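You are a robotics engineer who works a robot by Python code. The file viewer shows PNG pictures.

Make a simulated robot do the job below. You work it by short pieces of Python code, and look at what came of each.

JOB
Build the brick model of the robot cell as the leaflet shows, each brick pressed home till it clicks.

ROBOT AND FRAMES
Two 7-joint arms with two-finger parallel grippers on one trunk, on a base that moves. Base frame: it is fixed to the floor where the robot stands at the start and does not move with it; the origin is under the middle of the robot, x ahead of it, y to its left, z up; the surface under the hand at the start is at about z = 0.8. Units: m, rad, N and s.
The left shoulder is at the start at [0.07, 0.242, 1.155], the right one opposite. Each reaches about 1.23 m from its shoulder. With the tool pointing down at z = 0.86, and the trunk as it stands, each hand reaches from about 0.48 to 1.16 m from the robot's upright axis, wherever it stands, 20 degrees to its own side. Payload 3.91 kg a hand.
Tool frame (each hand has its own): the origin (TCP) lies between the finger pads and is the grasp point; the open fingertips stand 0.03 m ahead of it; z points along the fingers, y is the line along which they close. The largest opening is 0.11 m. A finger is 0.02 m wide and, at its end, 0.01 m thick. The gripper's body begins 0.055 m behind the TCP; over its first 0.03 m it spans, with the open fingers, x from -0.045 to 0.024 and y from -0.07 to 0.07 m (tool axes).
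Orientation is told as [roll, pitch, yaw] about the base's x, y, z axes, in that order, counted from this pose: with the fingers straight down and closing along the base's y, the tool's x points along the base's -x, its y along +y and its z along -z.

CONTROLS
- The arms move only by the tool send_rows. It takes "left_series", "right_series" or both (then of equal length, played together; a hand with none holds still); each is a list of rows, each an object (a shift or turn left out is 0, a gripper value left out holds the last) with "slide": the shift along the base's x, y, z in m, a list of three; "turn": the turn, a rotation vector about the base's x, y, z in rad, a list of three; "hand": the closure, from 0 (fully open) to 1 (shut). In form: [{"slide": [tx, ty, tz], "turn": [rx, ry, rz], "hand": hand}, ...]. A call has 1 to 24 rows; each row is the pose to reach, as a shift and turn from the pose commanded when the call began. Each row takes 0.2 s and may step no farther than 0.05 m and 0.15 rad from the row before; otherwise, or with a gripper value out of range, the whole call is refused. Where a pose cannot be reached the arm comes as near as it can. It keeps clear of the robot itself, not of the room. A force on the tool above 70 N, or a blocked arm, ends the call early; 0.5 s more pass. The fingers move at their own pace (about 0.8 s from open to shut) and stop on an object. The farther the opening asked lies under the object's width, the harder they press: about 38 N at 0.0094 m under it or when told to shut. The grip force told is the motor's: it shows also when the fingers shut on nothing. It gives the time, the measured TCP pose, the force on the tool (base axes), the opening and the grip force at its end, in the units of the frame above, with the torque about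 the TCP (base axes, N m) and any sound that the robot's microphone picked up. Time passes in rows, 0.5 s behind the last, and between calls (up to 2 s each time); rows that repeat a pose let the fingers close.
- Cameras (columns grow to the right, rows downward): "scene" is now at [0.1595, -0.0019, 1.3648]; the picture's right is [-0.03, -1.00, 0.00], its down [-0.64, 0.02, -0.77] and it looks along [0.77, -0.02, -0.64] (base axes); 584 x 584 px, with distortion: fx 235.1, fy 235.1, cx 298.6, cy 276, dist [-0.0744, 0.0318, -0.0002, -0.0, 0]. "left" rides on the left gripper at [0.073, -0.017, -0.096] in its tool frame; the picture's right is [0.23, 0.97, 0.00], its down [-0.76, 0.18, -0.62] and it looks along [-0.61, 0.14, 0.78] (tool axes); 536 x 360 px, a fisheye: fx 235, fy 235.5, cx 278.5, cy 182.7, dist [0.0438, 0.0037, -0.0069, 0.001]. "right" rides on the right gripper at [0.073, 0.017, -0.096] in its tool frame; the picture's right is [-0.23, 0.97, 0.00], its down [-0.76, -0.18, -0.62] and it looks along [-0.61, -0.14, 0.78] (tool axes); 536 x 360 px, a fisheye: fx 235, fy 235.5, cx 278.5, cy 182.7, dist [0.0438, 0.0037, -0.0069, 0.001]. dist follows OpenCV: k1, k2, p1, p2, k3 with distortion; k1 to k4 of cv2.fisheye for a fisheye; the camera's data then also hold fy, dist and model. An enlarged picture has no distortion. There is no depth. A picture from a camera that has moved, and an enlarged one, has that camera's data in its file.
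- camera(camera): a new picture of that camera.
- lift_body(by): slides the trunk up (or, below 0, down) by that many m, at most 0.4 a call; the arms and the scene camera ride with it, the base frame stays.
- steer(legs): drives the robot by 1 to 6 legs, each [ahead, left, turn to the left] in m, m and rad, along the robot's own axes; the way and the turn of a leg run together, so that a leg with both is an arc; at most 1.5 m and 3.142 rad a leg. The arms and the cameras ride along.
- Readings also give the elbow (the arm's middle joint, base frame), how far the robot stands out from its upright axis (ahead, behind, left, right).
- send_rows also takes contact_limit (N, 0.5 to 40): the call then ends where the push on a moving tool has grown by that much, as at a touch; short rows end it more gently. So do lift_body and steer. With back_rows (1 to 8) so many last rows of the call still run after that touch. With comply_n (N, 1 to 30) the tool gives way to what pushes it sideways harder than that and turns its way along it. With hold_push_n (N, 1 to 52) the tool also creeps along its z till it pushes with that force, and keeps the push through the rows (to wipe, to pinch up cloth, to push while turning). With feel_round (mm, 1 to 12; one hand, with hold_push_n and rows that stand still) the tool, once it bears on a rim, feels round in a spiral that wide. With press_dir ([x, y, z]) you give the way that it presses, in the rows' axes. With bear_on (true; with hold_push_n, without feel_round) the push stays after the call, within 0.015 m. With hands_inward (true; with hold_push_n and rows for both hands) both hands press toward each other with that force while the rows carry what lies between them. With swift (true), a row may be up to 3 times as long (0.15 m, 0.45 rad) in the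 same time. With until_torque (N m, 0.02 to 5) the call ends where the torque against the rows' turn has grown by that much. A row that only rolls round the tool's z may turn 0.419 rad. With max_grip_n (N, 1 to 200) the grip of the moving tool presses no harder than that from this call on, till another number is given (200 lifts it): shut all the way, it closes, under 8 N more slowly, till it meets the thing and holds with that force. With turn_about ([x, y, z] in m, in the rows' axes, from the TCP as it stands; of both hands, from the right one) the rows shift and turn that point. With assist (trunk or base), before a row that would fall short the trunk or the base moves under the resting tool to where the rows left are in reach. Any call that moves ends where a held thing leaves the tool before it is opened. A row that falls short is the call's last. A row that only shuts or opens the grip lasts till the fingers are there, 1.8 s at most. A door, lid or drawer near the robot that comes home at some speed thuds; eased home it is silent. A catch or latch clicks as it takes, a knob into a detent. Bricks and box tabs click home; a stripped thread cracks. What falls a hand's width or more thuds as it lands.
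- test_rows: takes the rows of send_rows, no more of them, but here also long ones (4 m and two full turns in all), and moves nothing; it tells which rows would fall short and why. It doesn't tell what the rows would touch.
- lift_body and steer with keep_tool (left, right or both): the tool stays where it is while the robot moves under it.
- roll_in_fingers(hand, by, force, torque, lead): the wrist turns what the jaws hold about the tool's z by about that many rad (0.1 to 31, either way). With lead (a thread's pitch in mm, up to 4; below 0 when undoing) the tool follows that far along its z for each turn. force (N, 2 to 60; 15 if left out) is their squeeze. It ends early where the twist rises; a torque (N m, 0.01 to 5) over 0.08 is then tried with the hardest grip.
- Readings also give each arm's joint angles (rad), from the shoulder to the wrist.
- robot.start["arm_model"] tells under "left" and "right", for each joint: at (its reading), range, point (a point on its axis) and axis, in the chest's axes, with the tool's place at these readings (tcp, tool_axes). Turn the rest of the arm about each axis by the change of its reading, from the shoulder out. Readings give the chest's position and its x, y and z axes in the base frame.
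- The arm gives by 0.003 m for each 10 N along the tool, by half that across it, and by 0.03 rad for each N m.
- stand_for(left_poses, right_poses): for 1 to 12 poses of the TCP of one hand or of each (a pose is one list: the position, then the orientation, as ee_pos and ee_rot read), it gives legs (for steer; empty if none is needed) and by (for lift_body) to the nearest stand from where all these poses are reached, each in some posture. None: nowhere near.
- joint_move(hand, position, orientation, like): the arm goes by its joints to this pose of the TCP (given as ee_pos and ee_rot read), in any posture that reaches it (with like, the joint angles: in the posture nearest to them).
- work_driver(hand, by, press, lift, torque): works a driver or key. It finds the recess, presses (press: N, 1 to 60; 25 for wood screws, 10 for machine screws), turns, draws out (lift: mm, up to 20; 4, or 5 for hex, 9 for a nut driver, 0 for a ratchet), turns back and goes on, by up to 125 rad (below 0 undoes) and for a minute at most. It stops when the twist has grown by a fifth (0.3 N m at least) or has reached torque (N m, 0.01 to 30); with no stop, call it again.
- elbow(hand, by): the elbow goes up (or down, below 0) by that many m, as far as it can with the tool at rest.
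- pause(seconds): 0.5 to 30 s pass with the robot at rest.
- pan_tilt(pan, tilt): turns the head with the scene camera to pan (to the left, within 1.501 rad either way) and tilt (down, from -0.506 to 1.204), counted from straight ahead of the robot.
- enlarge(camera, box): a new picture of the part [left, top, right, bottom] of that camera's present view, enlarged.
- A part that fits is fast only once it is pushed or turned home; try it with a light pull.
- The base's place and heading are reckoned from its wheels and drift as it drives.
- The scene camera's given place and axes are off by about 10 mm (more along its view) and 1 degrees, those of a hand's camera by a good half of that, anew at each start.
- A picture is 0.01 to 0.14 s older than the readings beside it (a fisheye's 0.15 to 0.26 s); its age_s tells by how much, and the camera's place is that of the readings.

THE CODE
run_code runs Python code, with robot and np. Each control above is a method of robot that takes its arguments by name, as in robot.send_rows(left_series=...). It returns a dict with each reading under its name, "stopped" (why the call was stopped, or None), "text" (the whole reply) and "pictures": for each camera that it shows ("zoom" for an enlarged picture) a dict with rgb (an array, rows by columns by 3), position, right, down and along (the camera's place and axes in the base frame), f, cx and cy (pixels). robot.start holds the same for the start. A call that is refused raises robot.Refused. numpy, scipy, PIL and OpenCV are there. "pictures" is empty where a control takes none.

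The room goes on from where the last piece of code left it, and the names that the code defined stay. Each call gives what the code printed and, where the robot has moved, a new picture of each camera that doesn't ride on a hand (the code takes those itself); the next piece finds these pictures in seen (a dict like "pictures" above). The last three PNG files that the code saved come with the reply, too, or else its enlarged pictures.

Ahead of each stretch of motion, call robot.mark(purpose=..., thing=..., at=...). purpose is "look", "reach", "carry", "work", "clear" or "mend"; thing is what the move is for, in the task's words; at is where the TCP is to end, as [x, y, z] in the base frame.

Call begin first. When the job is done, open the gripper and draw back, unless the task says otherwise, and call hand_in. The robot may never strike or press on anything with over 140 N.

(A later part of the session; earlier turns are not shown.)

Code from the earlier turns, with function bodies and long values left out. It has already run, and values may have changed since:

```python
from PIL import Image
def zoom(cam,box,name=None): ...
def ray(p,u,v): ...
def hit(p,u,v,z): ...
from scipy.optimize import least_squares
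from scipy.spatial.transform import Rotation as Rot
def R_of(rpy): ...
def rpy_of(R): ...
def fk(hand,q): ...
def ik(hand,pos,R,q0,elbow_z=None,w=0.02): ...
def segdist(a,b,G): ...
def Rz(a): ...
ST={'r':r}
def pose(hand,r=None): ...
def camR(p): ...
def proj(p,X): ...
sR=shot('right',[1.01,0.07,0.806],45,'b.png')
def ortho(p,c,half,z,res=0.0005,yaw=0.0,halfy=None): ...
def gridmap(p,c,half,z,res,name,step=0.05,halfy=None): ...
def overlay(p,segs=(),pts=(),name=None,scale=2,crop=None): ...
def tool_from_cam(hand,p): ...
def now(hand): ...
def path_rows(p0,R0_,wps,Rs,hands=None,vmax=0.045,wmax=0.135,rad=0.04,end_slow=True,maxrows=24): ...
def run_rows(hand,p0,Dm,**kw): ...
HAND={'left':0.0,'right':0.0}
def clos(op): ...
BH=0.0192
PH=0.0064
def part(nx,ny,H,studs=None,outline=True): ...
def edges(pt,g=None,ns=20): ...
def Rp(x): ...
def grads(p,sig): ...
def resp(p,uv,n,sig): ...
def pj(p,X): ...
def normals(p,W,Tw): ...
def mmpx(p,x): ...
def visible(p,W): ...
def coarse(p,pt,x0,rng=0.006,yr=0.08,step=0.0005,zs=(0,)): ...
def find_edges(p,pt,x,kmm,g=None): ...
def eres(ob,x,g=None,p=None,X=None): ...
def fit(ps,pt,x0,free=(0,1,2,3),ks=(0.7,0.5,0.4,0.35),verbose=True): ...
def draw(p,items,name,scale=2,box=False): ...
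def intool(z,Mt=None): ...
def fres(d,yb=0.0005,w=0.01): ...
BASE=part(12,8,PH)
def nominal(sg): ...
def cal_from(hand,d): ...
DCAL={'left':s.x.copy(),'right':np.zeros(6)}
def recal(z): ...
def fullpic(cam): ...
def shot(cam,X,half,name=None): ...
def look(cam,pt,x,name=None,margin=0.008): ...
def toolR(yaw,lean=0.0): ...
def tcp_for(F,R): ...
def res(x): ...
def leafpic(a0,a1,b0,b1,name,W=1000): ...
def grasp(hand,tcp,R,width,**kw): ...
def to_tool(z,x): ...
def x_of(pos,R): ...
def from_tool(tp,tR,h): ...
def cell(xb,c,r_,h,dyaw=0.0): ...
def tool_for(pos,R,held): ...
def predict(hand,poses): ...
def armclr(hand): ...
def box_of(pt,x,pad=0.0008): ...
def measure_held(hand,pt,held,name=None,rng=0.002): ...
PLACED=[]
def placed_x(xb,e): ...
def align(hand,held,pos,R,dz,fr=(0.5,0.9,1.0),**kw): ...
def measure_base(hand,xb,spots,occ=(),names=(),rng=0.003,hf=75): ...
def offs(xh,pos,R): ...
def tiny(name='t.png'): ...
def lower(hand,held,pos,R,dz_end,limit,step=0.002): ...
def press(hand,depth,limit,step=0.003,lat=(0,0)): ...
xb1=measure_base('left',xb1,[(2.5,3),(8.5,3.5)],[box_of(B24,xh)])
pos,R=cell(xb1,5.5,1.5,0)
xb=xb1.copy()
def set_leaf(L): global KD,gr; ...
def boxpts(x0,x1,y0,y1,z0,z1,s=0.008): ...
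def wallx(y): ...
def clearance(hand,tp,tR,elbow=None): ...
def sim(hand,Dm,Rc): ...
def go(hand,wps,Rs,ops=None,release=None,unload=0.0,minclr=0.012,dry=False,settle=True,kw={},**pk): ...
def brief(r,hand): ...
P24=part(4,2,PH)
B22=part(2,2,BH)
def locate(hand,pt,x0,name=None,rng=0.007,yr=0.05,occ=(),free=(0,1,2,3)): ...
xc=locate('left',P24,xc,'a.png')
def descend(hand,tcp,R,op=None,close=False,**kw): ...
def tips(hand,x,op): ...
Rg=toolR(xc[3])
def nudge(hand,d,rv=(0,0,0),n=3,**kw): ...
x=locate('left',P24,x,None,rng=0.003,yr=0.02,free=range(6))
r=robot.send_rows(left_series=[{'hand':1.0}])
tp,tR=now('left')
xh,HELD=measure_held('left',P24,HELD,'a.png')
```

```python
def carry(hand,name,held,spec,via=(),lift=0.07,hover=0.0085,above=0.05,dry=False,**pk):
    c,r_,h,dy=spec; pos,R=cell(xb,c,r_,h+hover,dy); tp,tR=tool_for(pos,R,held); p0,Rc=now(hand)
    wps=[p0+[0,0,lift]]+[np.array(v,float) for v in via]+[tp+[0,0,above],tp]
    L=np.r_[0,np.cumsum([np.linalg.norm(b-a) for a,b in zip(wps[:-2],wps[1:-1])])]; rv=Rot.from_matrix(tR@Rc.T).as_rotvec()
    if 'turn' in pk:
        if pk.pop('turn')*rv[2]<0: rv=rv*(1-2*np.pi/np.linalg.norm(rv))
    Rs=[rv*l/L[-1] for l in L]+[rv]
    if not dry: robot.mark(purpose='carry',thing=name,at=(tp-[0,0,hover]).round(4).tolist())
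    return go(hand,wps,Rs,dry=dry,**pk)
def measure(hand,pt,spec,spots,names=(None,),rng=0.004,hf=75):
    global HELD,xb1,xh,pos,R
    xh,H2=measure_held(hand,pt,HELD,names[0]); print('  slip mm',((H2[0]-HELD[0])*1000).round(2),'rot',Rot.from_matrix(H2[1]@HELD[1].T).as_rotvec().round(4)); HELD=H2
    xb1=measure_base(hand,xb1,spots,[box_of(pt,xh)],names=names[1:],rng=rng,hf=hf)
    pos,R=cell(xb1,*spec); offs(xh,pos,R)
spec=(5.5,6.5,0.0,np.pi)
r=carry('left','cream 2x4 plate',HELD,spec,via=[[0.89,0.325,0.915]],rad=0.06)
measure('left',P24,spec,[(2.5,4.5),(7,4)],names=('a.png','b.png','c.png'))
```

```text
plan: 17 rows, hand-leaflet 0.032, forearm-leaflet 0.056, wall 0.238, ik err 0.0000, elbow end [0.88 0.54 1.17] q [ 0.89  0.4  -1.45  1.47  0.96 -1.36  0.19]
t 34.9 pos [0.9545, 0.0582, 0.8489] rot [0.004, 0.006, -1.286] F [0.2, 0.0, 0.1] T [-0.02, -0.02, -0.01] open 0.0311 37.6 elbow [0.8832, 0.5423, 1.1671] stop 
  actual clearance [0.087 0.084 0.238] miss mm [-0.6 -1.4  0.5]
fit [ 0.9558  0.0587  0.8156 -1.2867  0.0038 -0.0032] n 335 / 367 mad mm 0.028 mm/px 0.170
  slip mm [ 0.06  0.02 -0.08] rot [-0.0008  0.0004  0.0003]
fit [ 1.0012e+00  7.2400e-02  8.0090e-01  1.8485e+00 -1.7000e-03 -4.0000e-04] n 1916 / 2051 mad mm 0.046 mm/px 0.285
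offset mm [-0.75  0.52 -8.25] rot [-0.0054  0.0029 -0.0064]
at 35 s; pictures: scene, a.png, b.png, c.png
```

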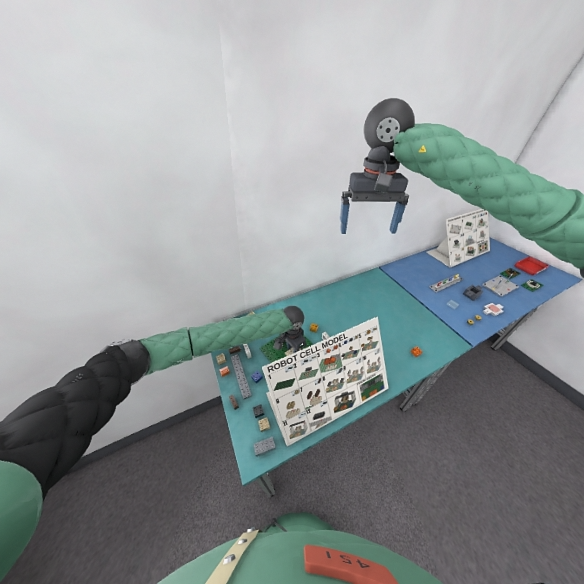

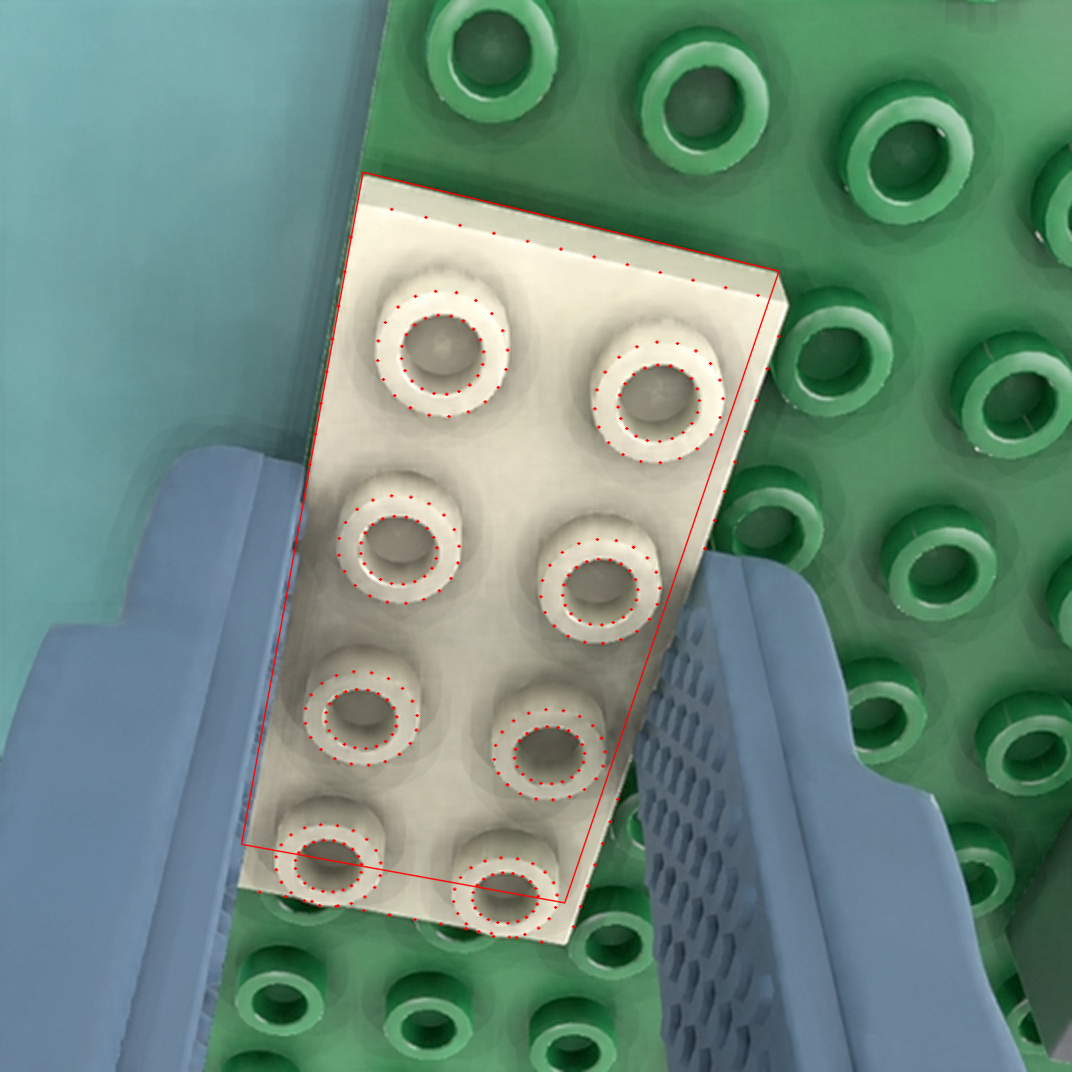

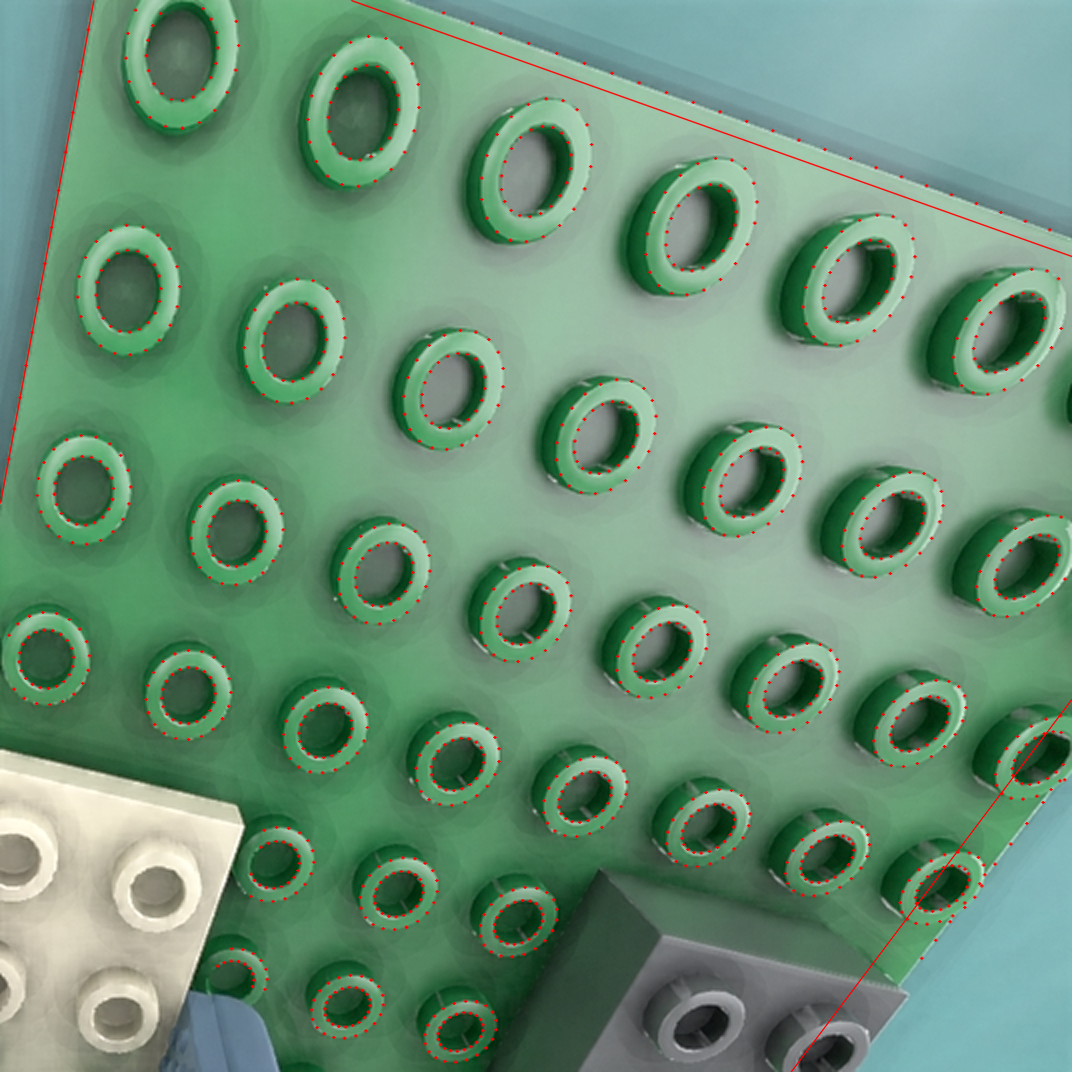

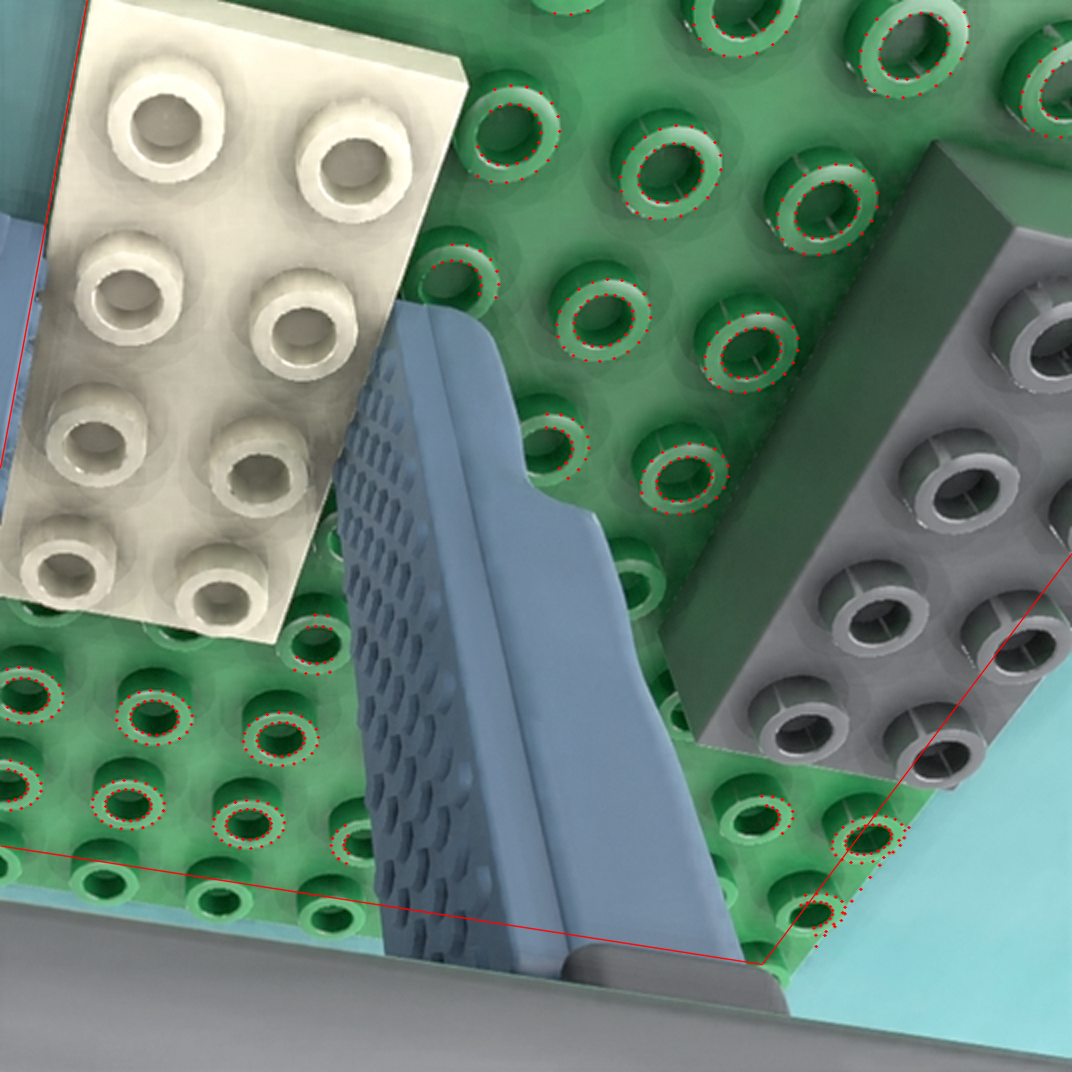

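```python
def seat(hand,name,pt,spec,spots,force=30,touch=7,names=(None,),depth=0.022):
    robot.mark(purpose='work',thing='press the %s home'%name,at=tool_for(pos,R,HELD)[0].round(4).tolist())
    r=lower(hand,HELD,pos,R,-0.004,touch); clicked='click' in r['text']
    measure(hand,pt,spec,spots)
    d=(pos-xh[:3])*1000
    if np.hypot(d[0],d[1])>0.6 or d[2]<-3.7: print('NOT CAUGHT'); return False
    r=press(hand,depth,force); clicked|='click' in r['text']
    measure(hand,pt,spec,spots,names=names); print('clicked',clicked); return clicked
ok=seat('left','cream 2x4 plate',P24,spec,[(2.5,4.5),(7,4)],names=('a.png',))
```

```text
t 36.6 pos [0.9551, 0.0587, 0.8443] rot [-0.002, -0.002, -1.298] F [-0.1, -0.5, 1.5] T [-0.07, -0.06, -0.01] open 0.0311 37.7 elbow [0.8791, 0.5487, 1.1619] stop stopped in row 6 (left hand): the force on the tool changed by as much as w
fit [ 0.9544  0.0586  0.8101 -1.2962 -0.006   0.0027] n 332 / 367 mad mm 0.026 mm/px 0.170
  slip mm [ 0.06 -0.03 -0.11] rot [ 0.0013 -0.     -0.0001]
fit [ 1.0011e+00  7.0700e-02  7.9950e-01  1.8475e+00 -3.4000e-03  2.0000e-04] n 1837 / 1956 mad mm 0.048 mm/px 0.278
offset mm [ 0.52 -0.99 -4.19] rot [ 0.0026 -0.0025  0.0022]
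NOT CAUGHT
at 37 s; pictures: scene, 244_zoom.png, 246_zoom.png, 248_zoom.png
```

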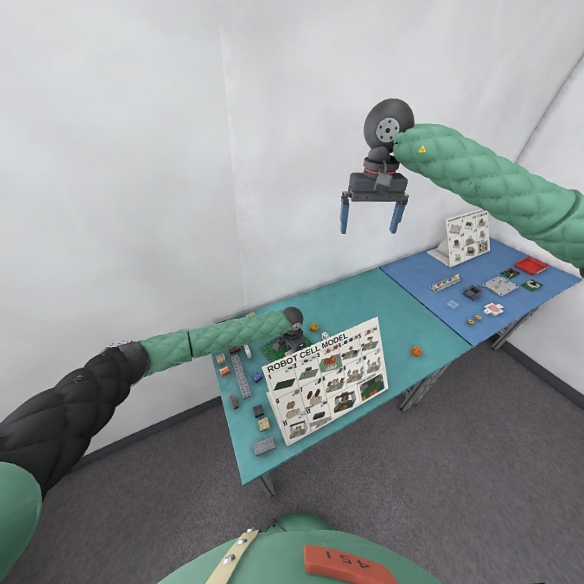

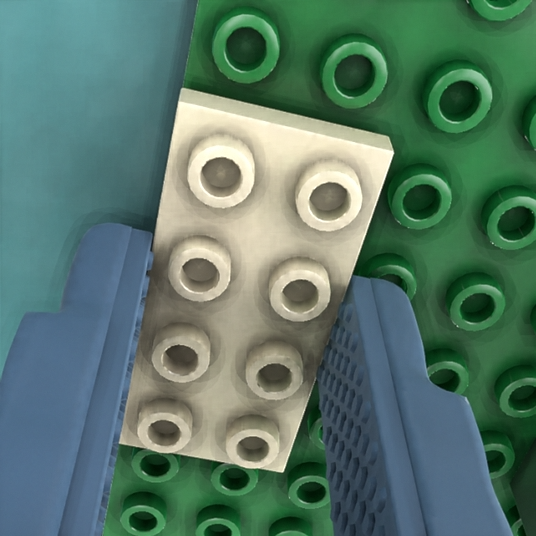

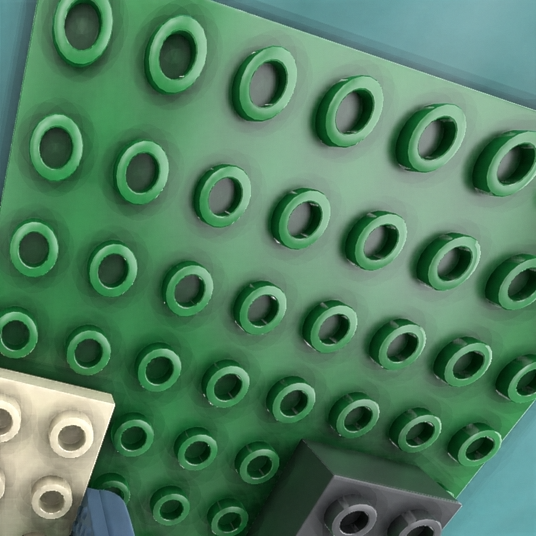

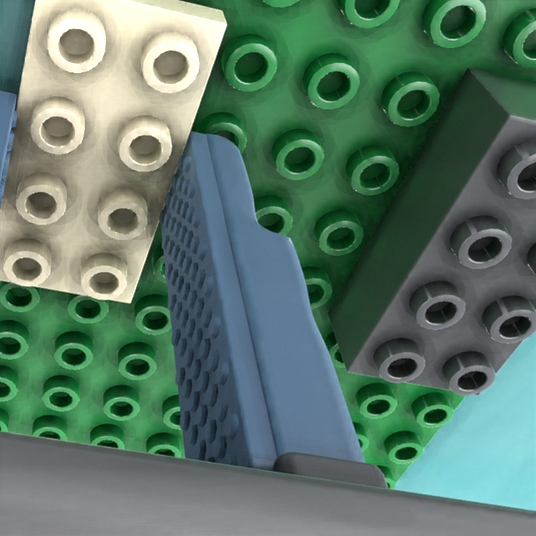

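```python
def slide_in(hand,d,limit=7):
    rows=[{'slide':[d[0],d[1],0.0]},{'slide':[d[0],d[1],-0.001]},{'slide':[d[0],d[1],-0.003]},{'slide':[d[0],d[1],-0.005]},{'slide':[d[0],d[1],-0.007]}]
    r=robot.send_rows(**{hand+'_series':rows},contact_limit=limit); brief(r,hand); return r
r=slide_in('left',(pos-xh[:3])[:2].tolist())
measure('left',P24,spec,[(2.5,4.5),(7,4)]); tiny()
```

```text
t 38.0 pos [0.9569, 0.0588, 0.8433] rot [-0.002, -0.001, -1.296] F [-0.1, -0.4, 2.1] T [0.05, 0.05, 0.02] open 0.0311 38.7 elbow [0.8818, 0.5454, 1.1633] stop stopped in row 5 (left hand): the force on the tool changed by as much as w
fit [ 0.9558  0.0585  0.808  -1.2964 -0.0047  0.0031] n 341 / 367 mad mm 0.026 mm/px 0.170
  slip mm [-0.02  0.    0.03] rot [ 0.0001 -0.0004  0.0001]
fit [ 1.0019e+00  7.1600e-02  7.9830e-01  1.8460e+00 -3.5000e-03 -1.0000e-04] n 1771 / 1867 mad mm 0.042 mm/px 0.272
offset mm [-0.02  0.1  -3.17] rot [ 0.0012 -0.0032  0.0009]
at 38 s; pictures: scene, t.png
```

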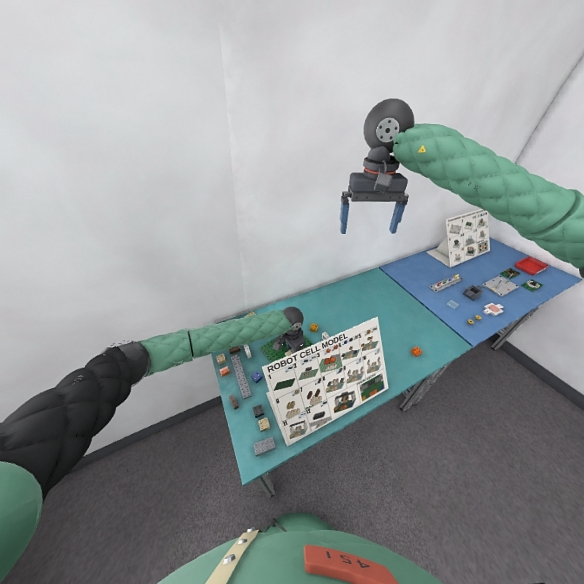

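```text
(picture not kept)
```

```python
r=press('left',0.022,30)
measure('left',P24,spec,[(2.5,4.5),(7,4)],names=('a.png',))
```

```text
t 40.0 pos [0.9586, 0.0581, 0.8409] rot [0.006, 0.001, -1.293] F [0.9, -0.8, 4.6] T [-0.06, -0.22, 0.05] open 0.0311 37.9 elbow [0.8806, 0.5424, 1.1614] stop stopped in row 7 (left hand): the force on the tool changed by as much as w
fit [ 9.5600e-01  5.9100e-02  8.0610e-01 -1.2973e+00 -4.0000e-04 -3.1000e-03] n 339 / 367 mad mm 0.026 mm/px 0.170
  slip mm [-0.02  0.    0.03] rot [-0.0005 -0.0004 -0.0001]
fit [ 1.0022e+00  7.2200e-02  7.9880e-01  1.8449e+00 -9.0000e-04  1.2000e-03] n 1759 / 1862 mad mm 0.045 mm/px 0.270
offset mm [-0.05  0.12 -0.9 ] rot [-0.0005  0.0043  0.0007]
at 40 s; pictures: scene, a.png
```

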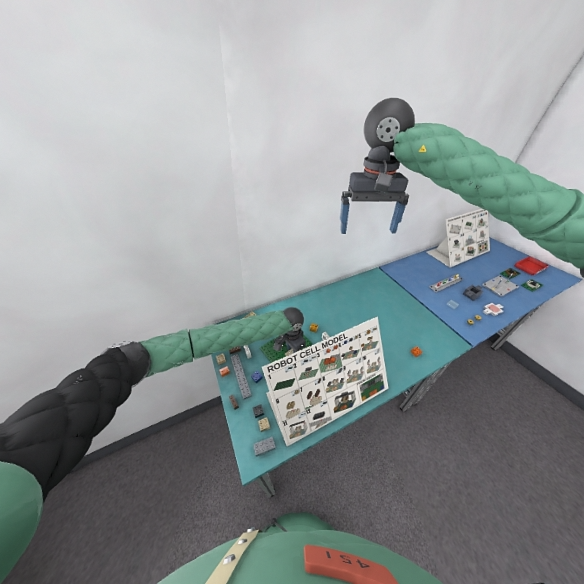

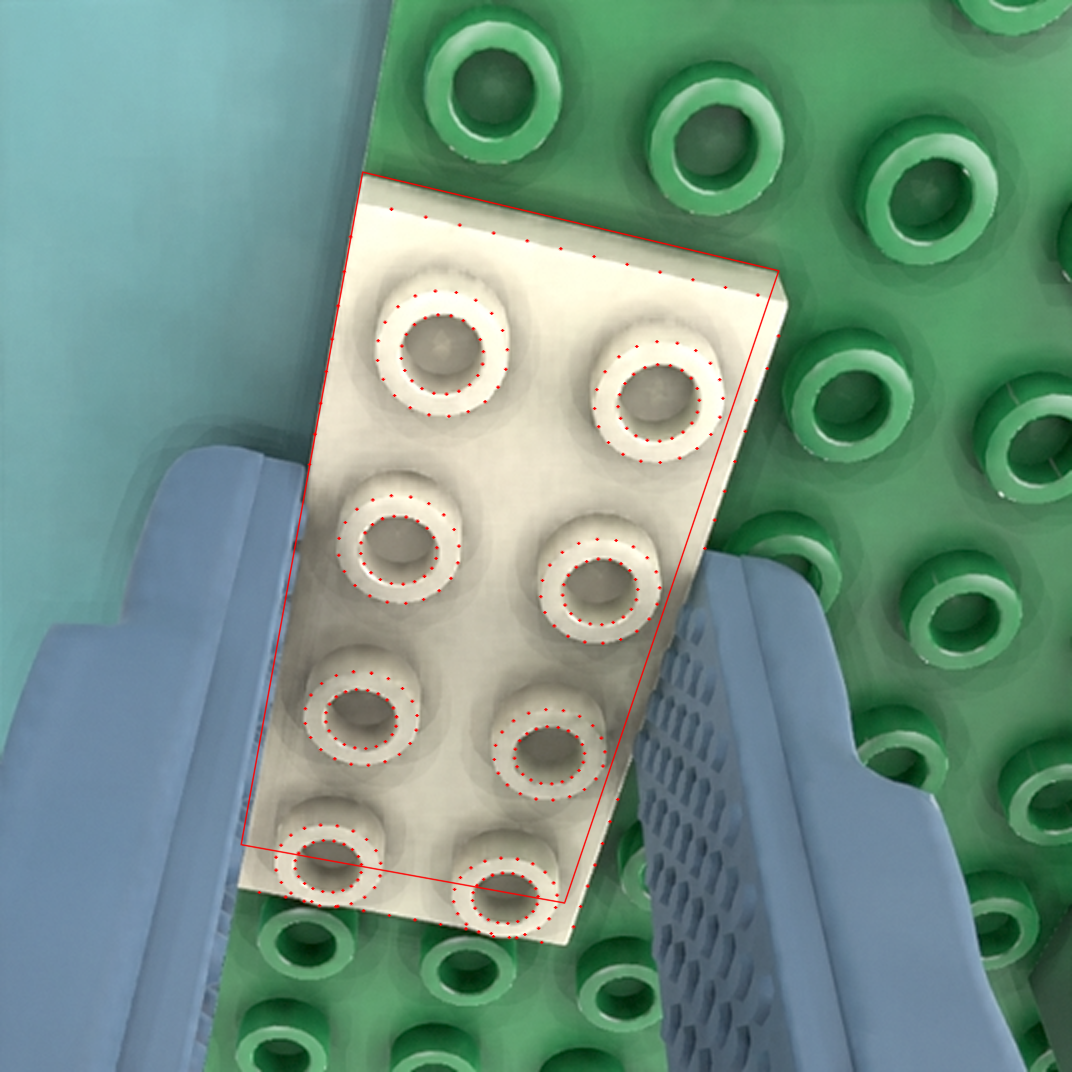

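```python
def top_press(hand,rise,width,op,force,shift=(0,0)):
    rows=[{'hand':clos(width+0.006)},{'slide':[0,0,rise]},{'slide':[shift[0],shift[1],rise]},{'slide':[shift[0],shift[1],rise],'hand':clos(op)}]
    r=robot.send_rows(**{hand+'_series':rows}); HAND[hand]=clos(op); brief(r,hand)
    return press(hand,0.024,force)
robot.mark(purpose='work',thing='press the cream 2x4 plate home from above',at=(now('left')[0]+[0,0,0.0058]).round(4).tolist())
r=top_press('left',0.0105,0.032,0.008,30)
xb1=measure_base('left',xb1,[(2.5,4.5),(7,4)],[box_of(P24,x_of(*cell(xb1,*spec)))])
pos,R=cell(xb1,*spec); z=look('left',P24,x_of(pos,R)); x,_=fit(z,P24,x_of(pos+[0,0,0.0003],R),free=range(6)); offs(x,pos,R); draw(z,[(P24,x)],'a.png',box=True); print(tips('left',x,0.008))
```

```text
t 42.3 pos [0.9558, 0.0586, 0.8506] rot [-0.008, 0.003, -1.293] F [-0.4, -0.2, 0.5] T [-0.04, 0.03, 0.02] open 0.0075 0.1 elbow [0.8811, 0.5481, 1.1639] stop 
t 44.2 pos [0.9579, 0.0582, 0.8477] rot [-0.002, 0.002, -1.294] F [0.7, -0.5, 3.4] T [-0.03, -0.06, -0.03] open 0.0075 0.1 elbow [0.8792, 0.5466, 1.1613] stop stopped in row 7 (left hand): the force on the tool changed by as much as w
  >> ['heard: click']
fit [ 1.0035e+00  7.3800e-02  7.9980e-01  1.8445e+00 -2.8000e-03 -1.3000e-03] n 1953 / 2081 mad mm 0.046 mm/px 0.280
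fit [ 0.9572  0.0607  0.806  -1.2984 -0.006   0.0017] n 133 / 143 mad mm 0.034 mm/px 0.172
offset mm [0.02 0.15 0.08] rot [ 0.0032 -0.0029  0.0013]
[[10.49 -4.95 11.18]
 [-9.51 -5.   11.31]
 [10.47  3.05 11.2 ]
 [-9.53  3.   11.33]]
at 44 s; pictures: scene, a.png
```

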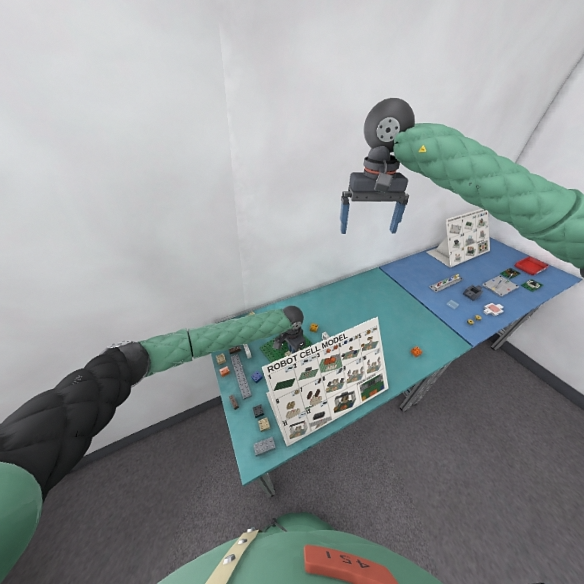

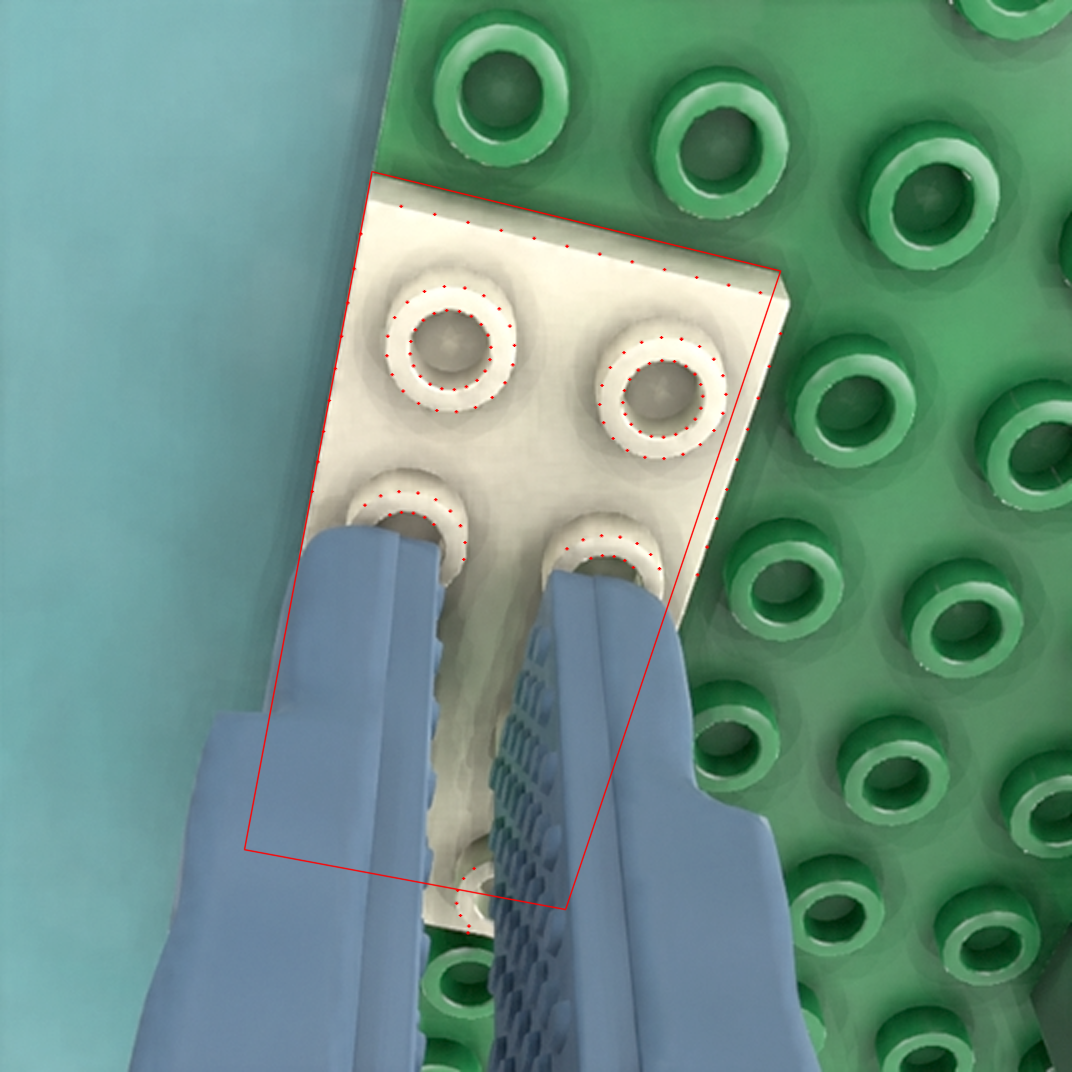

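```python
PLACED.append(('cream 2x4',P24,5.5,6.5,0.0,np.pi)); xb=xb1.copy(); xb[4:]=0; xb[2]=0.7997
SL=part(2,2,BH,studs=[(-0.008,-0.008),(-0.008,0.008)],outline=False)
_edges=edges
def edges(pt,g=None,ns=20):
    X,Tn,kind=_edges(pt,g,ns)
    if pt.get('segs'):
        for a,b in pt['segs']:
            a=np.array(a); b=np.array(b); n=max(3,int(np.linalg.norm(b-a)/0.002)); t=np.linspace(0,1,n+2)[1:-1]
            X=np.vstack([X,a+(b-a)*t[:,None]]); Tn=np.vstack([Tn,np.tile((b-a)/np.linalg.norm(b-a),(n,1))]); kind=np.r_[kind,[2]*n]
    return X,Tn,kind
h_=0.01585
SL['segs']=[([-h_,-h_,BH],[-h_,h_,BH]),([-h_,-h_,BH],[0,-h_,BH]),([-h_,h_,BH],[0,h_,BH])]
z=shot('scene',[0.991,0.345,0.81],20); xs_=coarse(z,SL,[0.991,0.344,0.8,0.1],rng=0.012,yr=0.2,step=0.001); xs_,_=fit(z,SL,xs_,free=(0,1,3)); draw(z,[(SL,xs_)],'a.png',scale=1,box=True)
z=shot('right',[0.75,-0.43,0.81],20); Image.fromarray(z['rgb']).save('b.png'); print(hit(z,268,268,0.82)); gridmap(z,[0.75,-0.43],0.05,0.823,0.0002,'b.png',step=0.02)
zr=shot('right',[1.0,0.07,0.81],45,'c.png')
xr=coarse(zr,BASE,xb,rng=0.007,yr=0.02,step=0.001); xr,_=fit(zr,BASE,xr,free=range(6),ks=(1.0,0.8,0.7,0.7)); print('right cam sees plate at',xr.round(4),'left',xb.round(4))
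```

```text
fit [0.9892 0.3433 0.8    0.1464 0.     0.    ] n 91 / 109 mad mm 0.052 mm/px 0.287
[ 0.74474166 -0.42581053  0.82      ]
fit [ 1.0097  0.0688  0.8001  1.8406 -0.0193 -0.0205] n 1853 / 4080 mad mm 0.227 mm/px 0.702
right cam sees plate at [ 1.0097  0.0688  0.8001  1.8406 -0.0193 -0.0205] left [1.0035 0.0738 0.7997 1.8445 0.     0.    ]
at 44 s; pictures: a.png, b.png, c.png
```

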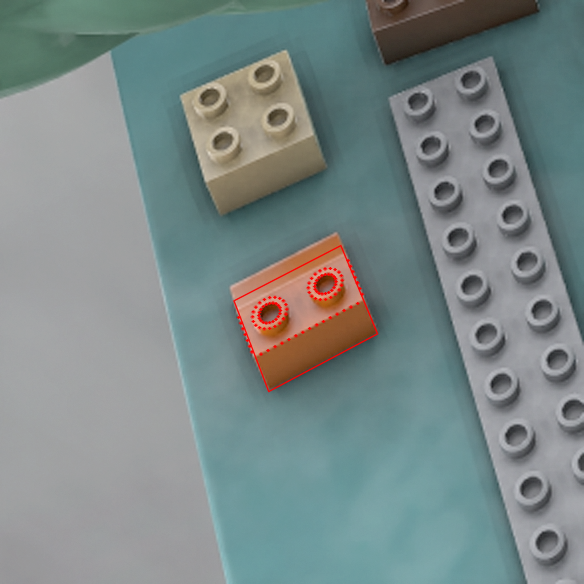

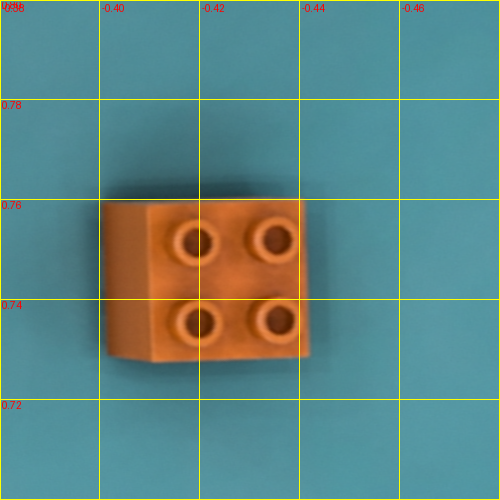

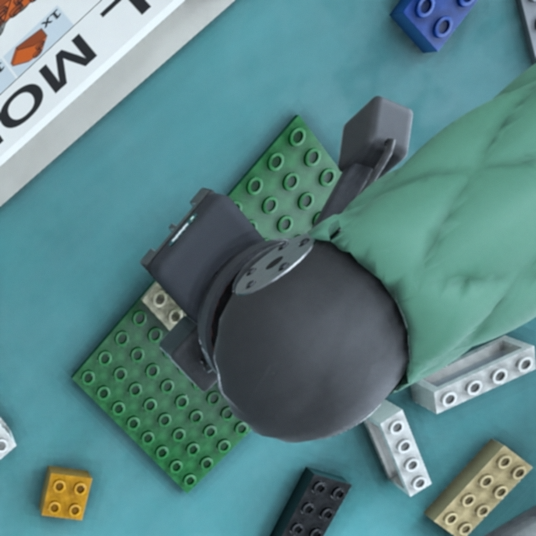

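```python
tp,tR=now('right'); FR=[]
for sgn,nm in((-1,'a.png'),(1,'b.png')):
    z=shot('right',tp+tR@np.array([0,sgn*0.057,0.012]),40); FR.append(z)
    y=sgn*0.0558
    loop=[[0.01,y,-0.02],[0.01,y,0.03],[-0.01,y,0.03],[-0.01,y,-0.02]]
    overlay(z,[tp+np.array(loop)@tR.T],name=nm)
```

```text
at 44 s; pictures: a.png, b.png
```

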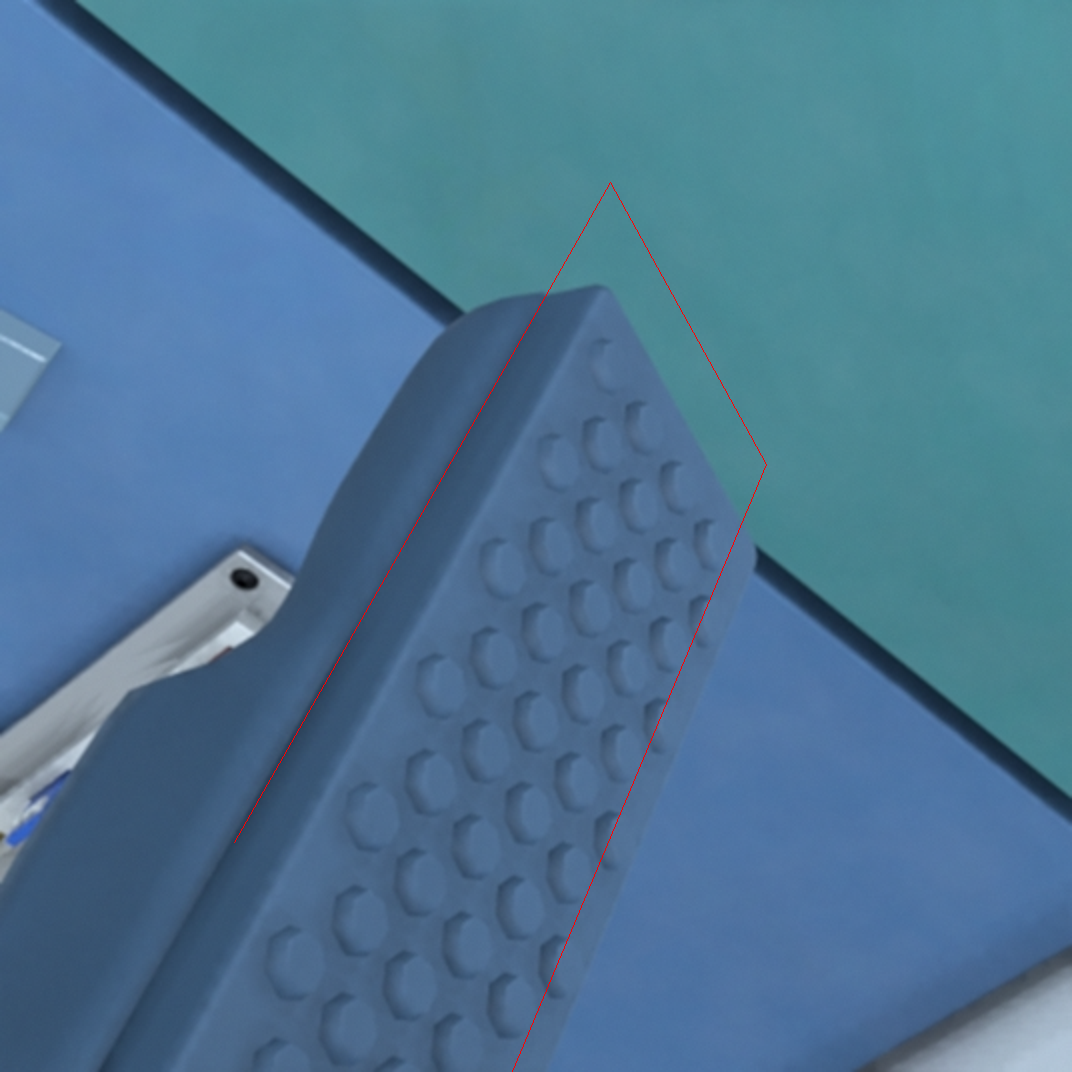

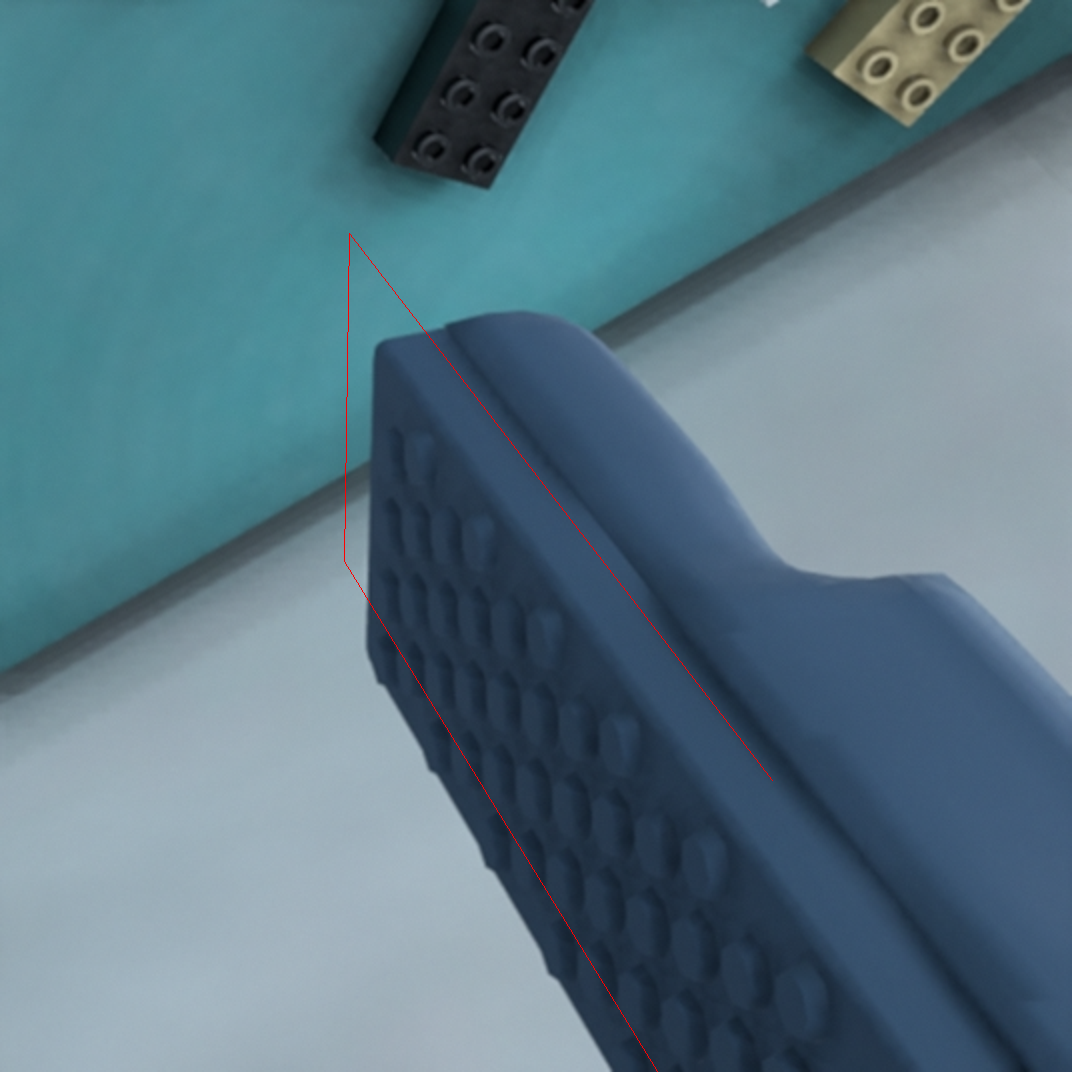

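```python
LmR=[(0,'tip',[(614,298),(680,416),(750,540)]),(0,'xp',[(592,298),(505,465),(350,750),(180,1060)]),(0,'xm',[(752,577),(655,808),(553,1060)]),
     (1,'tip',[(374,360),(371,500),(367,640)]),(1,'xm',[(372,665),(490,862),(612,1068)]),(1,'xp',[(392,355),(560,572),(760,830),(935,1060)])]
def fresR(d,yb=0.00075,w=0.01):
    Mt=cal_from('right',d); out=[]
    for i,k,pts in LmR:
        q=intool(FR[i],Mt); y=(-1,1)[i]*(0.05505+yb)
        A,B={'tip':([w,y,0.03],[-w,y,0.03]),'xp':([w,y,0.03],[w,y,-0.01]),'xm':([-w,y,0.03],[-w,y,-0.01])}[k]
        a,b=pj(q,np.array([A,B])); n=np.array([(b-a)[1],-(b-a)[0]]); n/=np.linalg.norm(n)
        out+=[((np.array(pp)+0.5)/2-0.5-a)@n for pp in pts]
    return np.array(out)
# add the plate as seen earlier by the right camera (unhidden), against the left camera's plate pose
sR['tcp'],sR['toolR']=tool_from_cam('right',sR); sR['open']=0.11; recal(sR)
x0=coarse(sR,BASE,[1.012,0.072,0.8,1.842],rng=0.009,yr=0.02,step=0.001,zs=(-0.004,0,0.004)); x0,o_=fit(sR,BASE,x0,free=range(6),ks=(1.0,0.8,0.7,0.7)); draw(sR,[(BASE,x0)],'a.png')
pc=camR(sR).T@(x0[:3]-sR['position']); Rc_=camR(sR).T@Rp(x0)
def plres(d):
    t,Rm=cal_from('right',d); Rw=sR['toolR']@Rm; X=x_of(sR['tcp']+sR['toolR']@t+Rw@pc,Rw@Rc_)
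    return np.r_[(X[:3]-[1.0065,0.0745,0.7997])/0.003,(X[3]-1.843)/0.003,X[4:]/0.004]
s=least_squares(lambda d:np.r_[fresR(d)/1.5,plres(d),d[:3]/5,d[3:6]/9],np.zeros(6)); print(s.x.round(2),np.abs(fresR(s.x)).mean().round(2),plres(s.x).round(1))
DCAL['right']=s.x.copy()
z=shot('right',[0.745,-0.428,0.81],20); xo=coarse(z,B22,[0.744,-0.428,0.8,0.02],rng=0.012,yr=0.1,step=0.001); xo,_=fit(z,B22,xo,free=(0,1,3),ks=(1,0.8,0.7))
# simulate
def simpath(hand,q,poses,elbow_z=None):
    r_=ST['r']; c=np.array(r_['chest position']); A=np.array(r_['chest axes']).T
    if A[1,0]>0: A=A.T
    for p_,R_ in poses:
        q,e,pts=ik(hand,A.T@(np.array(p_)-c),A.T@R_,q,elbow_z=None if elbow_z is None else elbow_z-c[2],w=0.05); el=A@pts[3]+c
        print('  ',np.round(p_,3),'err %.4f'%e,'elbow',el.round(2),'clr',np.round(clearance(hand,np.array(p_),R_,el),3),'q',q.round(2))
    return q
qR=np.array(ST['r']['right_joint angles']); put=cell(xb,4.5,6.5,PH+0.037)[0]
print('natural'); q1=simpath('right',qR,[([0.8,-0.3,1.2],toolR(-0.2)),([0.745,-0.428,1.0],toolR(0)),([0.745,-0.428,0.837],toolR(0))])
simpath('right',q1,[([0.85,-0.38,1.0],toolR(-0.3)),([0.95,-0.25,1.05],toolR(-0.7)),([0.96,-0.05,1.05],toolR(-1.1)),(put+[0,0,0.15],toolR(-1.297)),(put,toolR(-1.297))])
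for ez in (1.35,1.42,1.48,1.55):
    print(ez); simpath('right',q1,[(put+[0,0,0.15],toolR(-1.297)),(put,toolR(-1.297))],elbow_z=ez)
```

```text
fit [ 1.0101e+00  7.0700e-02  8.0270e-01  1.8360e+00 -6.0000e-04  1.5000e-03] n 3285 / 4080 mad mm 0.125 mm/px 0.689
[ 2.76 -1.21  4.72 -6.3   2.96 -6.91] 0.93 [-0.2  1.  -0.3 -0.   1.6  0.5]
fit [ 0.7432 -0.4191  0.8     0.0426  0.      0.    ] n 195 / 208 mad mm 0.068 mm/px 0.343
natural
   [ 0.8 -0.3  1.2] err 0.0000 elbow [ 0.33 -0.46  1.39] clr [0.133 0.291 0.426] q [ 1.17  1.11 -1.25  1.92 -1.75  1.59 -2.54]
   [ 0.745 -0.428  1.   ] err 0.0000 elbow [ 0.27 -0.46  1.36] clr [0.151 0.218 0.494] q [ 1.01  1.18 -1.4   1.68 -1.83  1.24 -3.  ]
   [ 0.745 -0.428  0.837] err 0.0002 elbow [ 0.36 -0.45  1.34] clr [0.145 0.178 0.494] q [ 1.14  1.03 -1.85  1.45 -1.76  0.9  -3.  ]
   [ 0.85 -0.38  1.  ] err 0.0000 elbow [ 0.4  -0.45  1.39] clr [0.102 0.17  0.374] q [ 1.33  0.98 -1.78  1.55 -1.71  1.16 -2.61]
   [ 0.95 -0.25  1.05] err 0.0000 elbow [ 0.5  -0.41  1.4 ] clr [0.096 0.17  0.255] q [ 1.37  0.78 -1.74  1.55 -1.71  1.26 -2.02]
   [ 0.96 -0.05  1.05] err 0.0000 elbow [ 0.58 -0.35  1.37] clr [0.086 0.161 0.235] q [ 1.34  0.6  -1.72  1.69 -1.8   1.33 -1.29]
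   [0.953 0.076 1.   ] err 0.0000 elbow [ 0.64 -0.29  1.32] clr [0.078 0.116 0.24 ] q [ 1.26  0.43 -1.73  1.68 -1.9   1.33 -0.91]
   [0.953 0.076 0.849] err 0.0000 elbow [ 0.63 -0.25  1.25] clr [0.083 0.001 0.24 ] q [ 1.11  0.36 -1.79  1.48 -2.    1.18 -0.98]
1.35
   [0.953 0.076 1.   ] err 0.0001 elbow [ 0.65 -0.29  1.34] clr [0.078 0.122 0.24 ] q [ 1.31  0.42 -1.79  1.68 -1.86  1.28 -0.9 ]
   [0.953 0.076 0.849] err 0.0000 elbow [ 0.69 -0.23  1.34] clr [0.083 0.04  0.24 ] q [ 1.33  0.28 -2.13  1.48 -1.79  0.94 -0.89]
1.42
   [0.953 0.076 1.   ] err 0.0001 elbow [ 0.67 -0.28  1.41] clr [0.078 0.138 0.24 ] q [ 1.46  0.38 -1.99  1.68 -1.74  1.13 -0.86]
   [0.953 0.076 0.849] err 0.0000 elbow [ 0.74 -0.19  1.41] clr [0.083 0.062 0.24 ] q [ 1.48  0.16 -2.38  1.48 -1.6   0.74 -0.85]
1.48
   [0.953 0.076 1.   ] err 0.0001 elbow [ 0.7  -0.25  1.47] clr [0.078 0.145 0.24 ] q [ 1.58  0.31 -2.17  1.68 -1.64  0.98 -0.84]
   [0.953 0.076 0.849] err 0.0001 elbow [ 0.77 -0.14  1.45] clr [0.083 0.074 0.24 ] q [ 1.57  0.04 -2.57  1.48 -1.43  0.59 -0.87]
1.55
   [0.953 0.076 1.   ] err 0.0001 elbow [ 0.73 -0.21  1.54] clr [0.078 0.147 0.24 ] q [ 1.72  0.2  -2.37  1.68 -1.48  0.8  -0.84]
   [0.953 0.076 0.849] err 0.0002 elbow [ 0.77 -0.14  1.45] clr [0.083 0.074 0.24 ] q [ 1.57  0.04 -2.57  1.48 -1.43  0.59 -0.87]
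at 44 s; pictures: a.png
```

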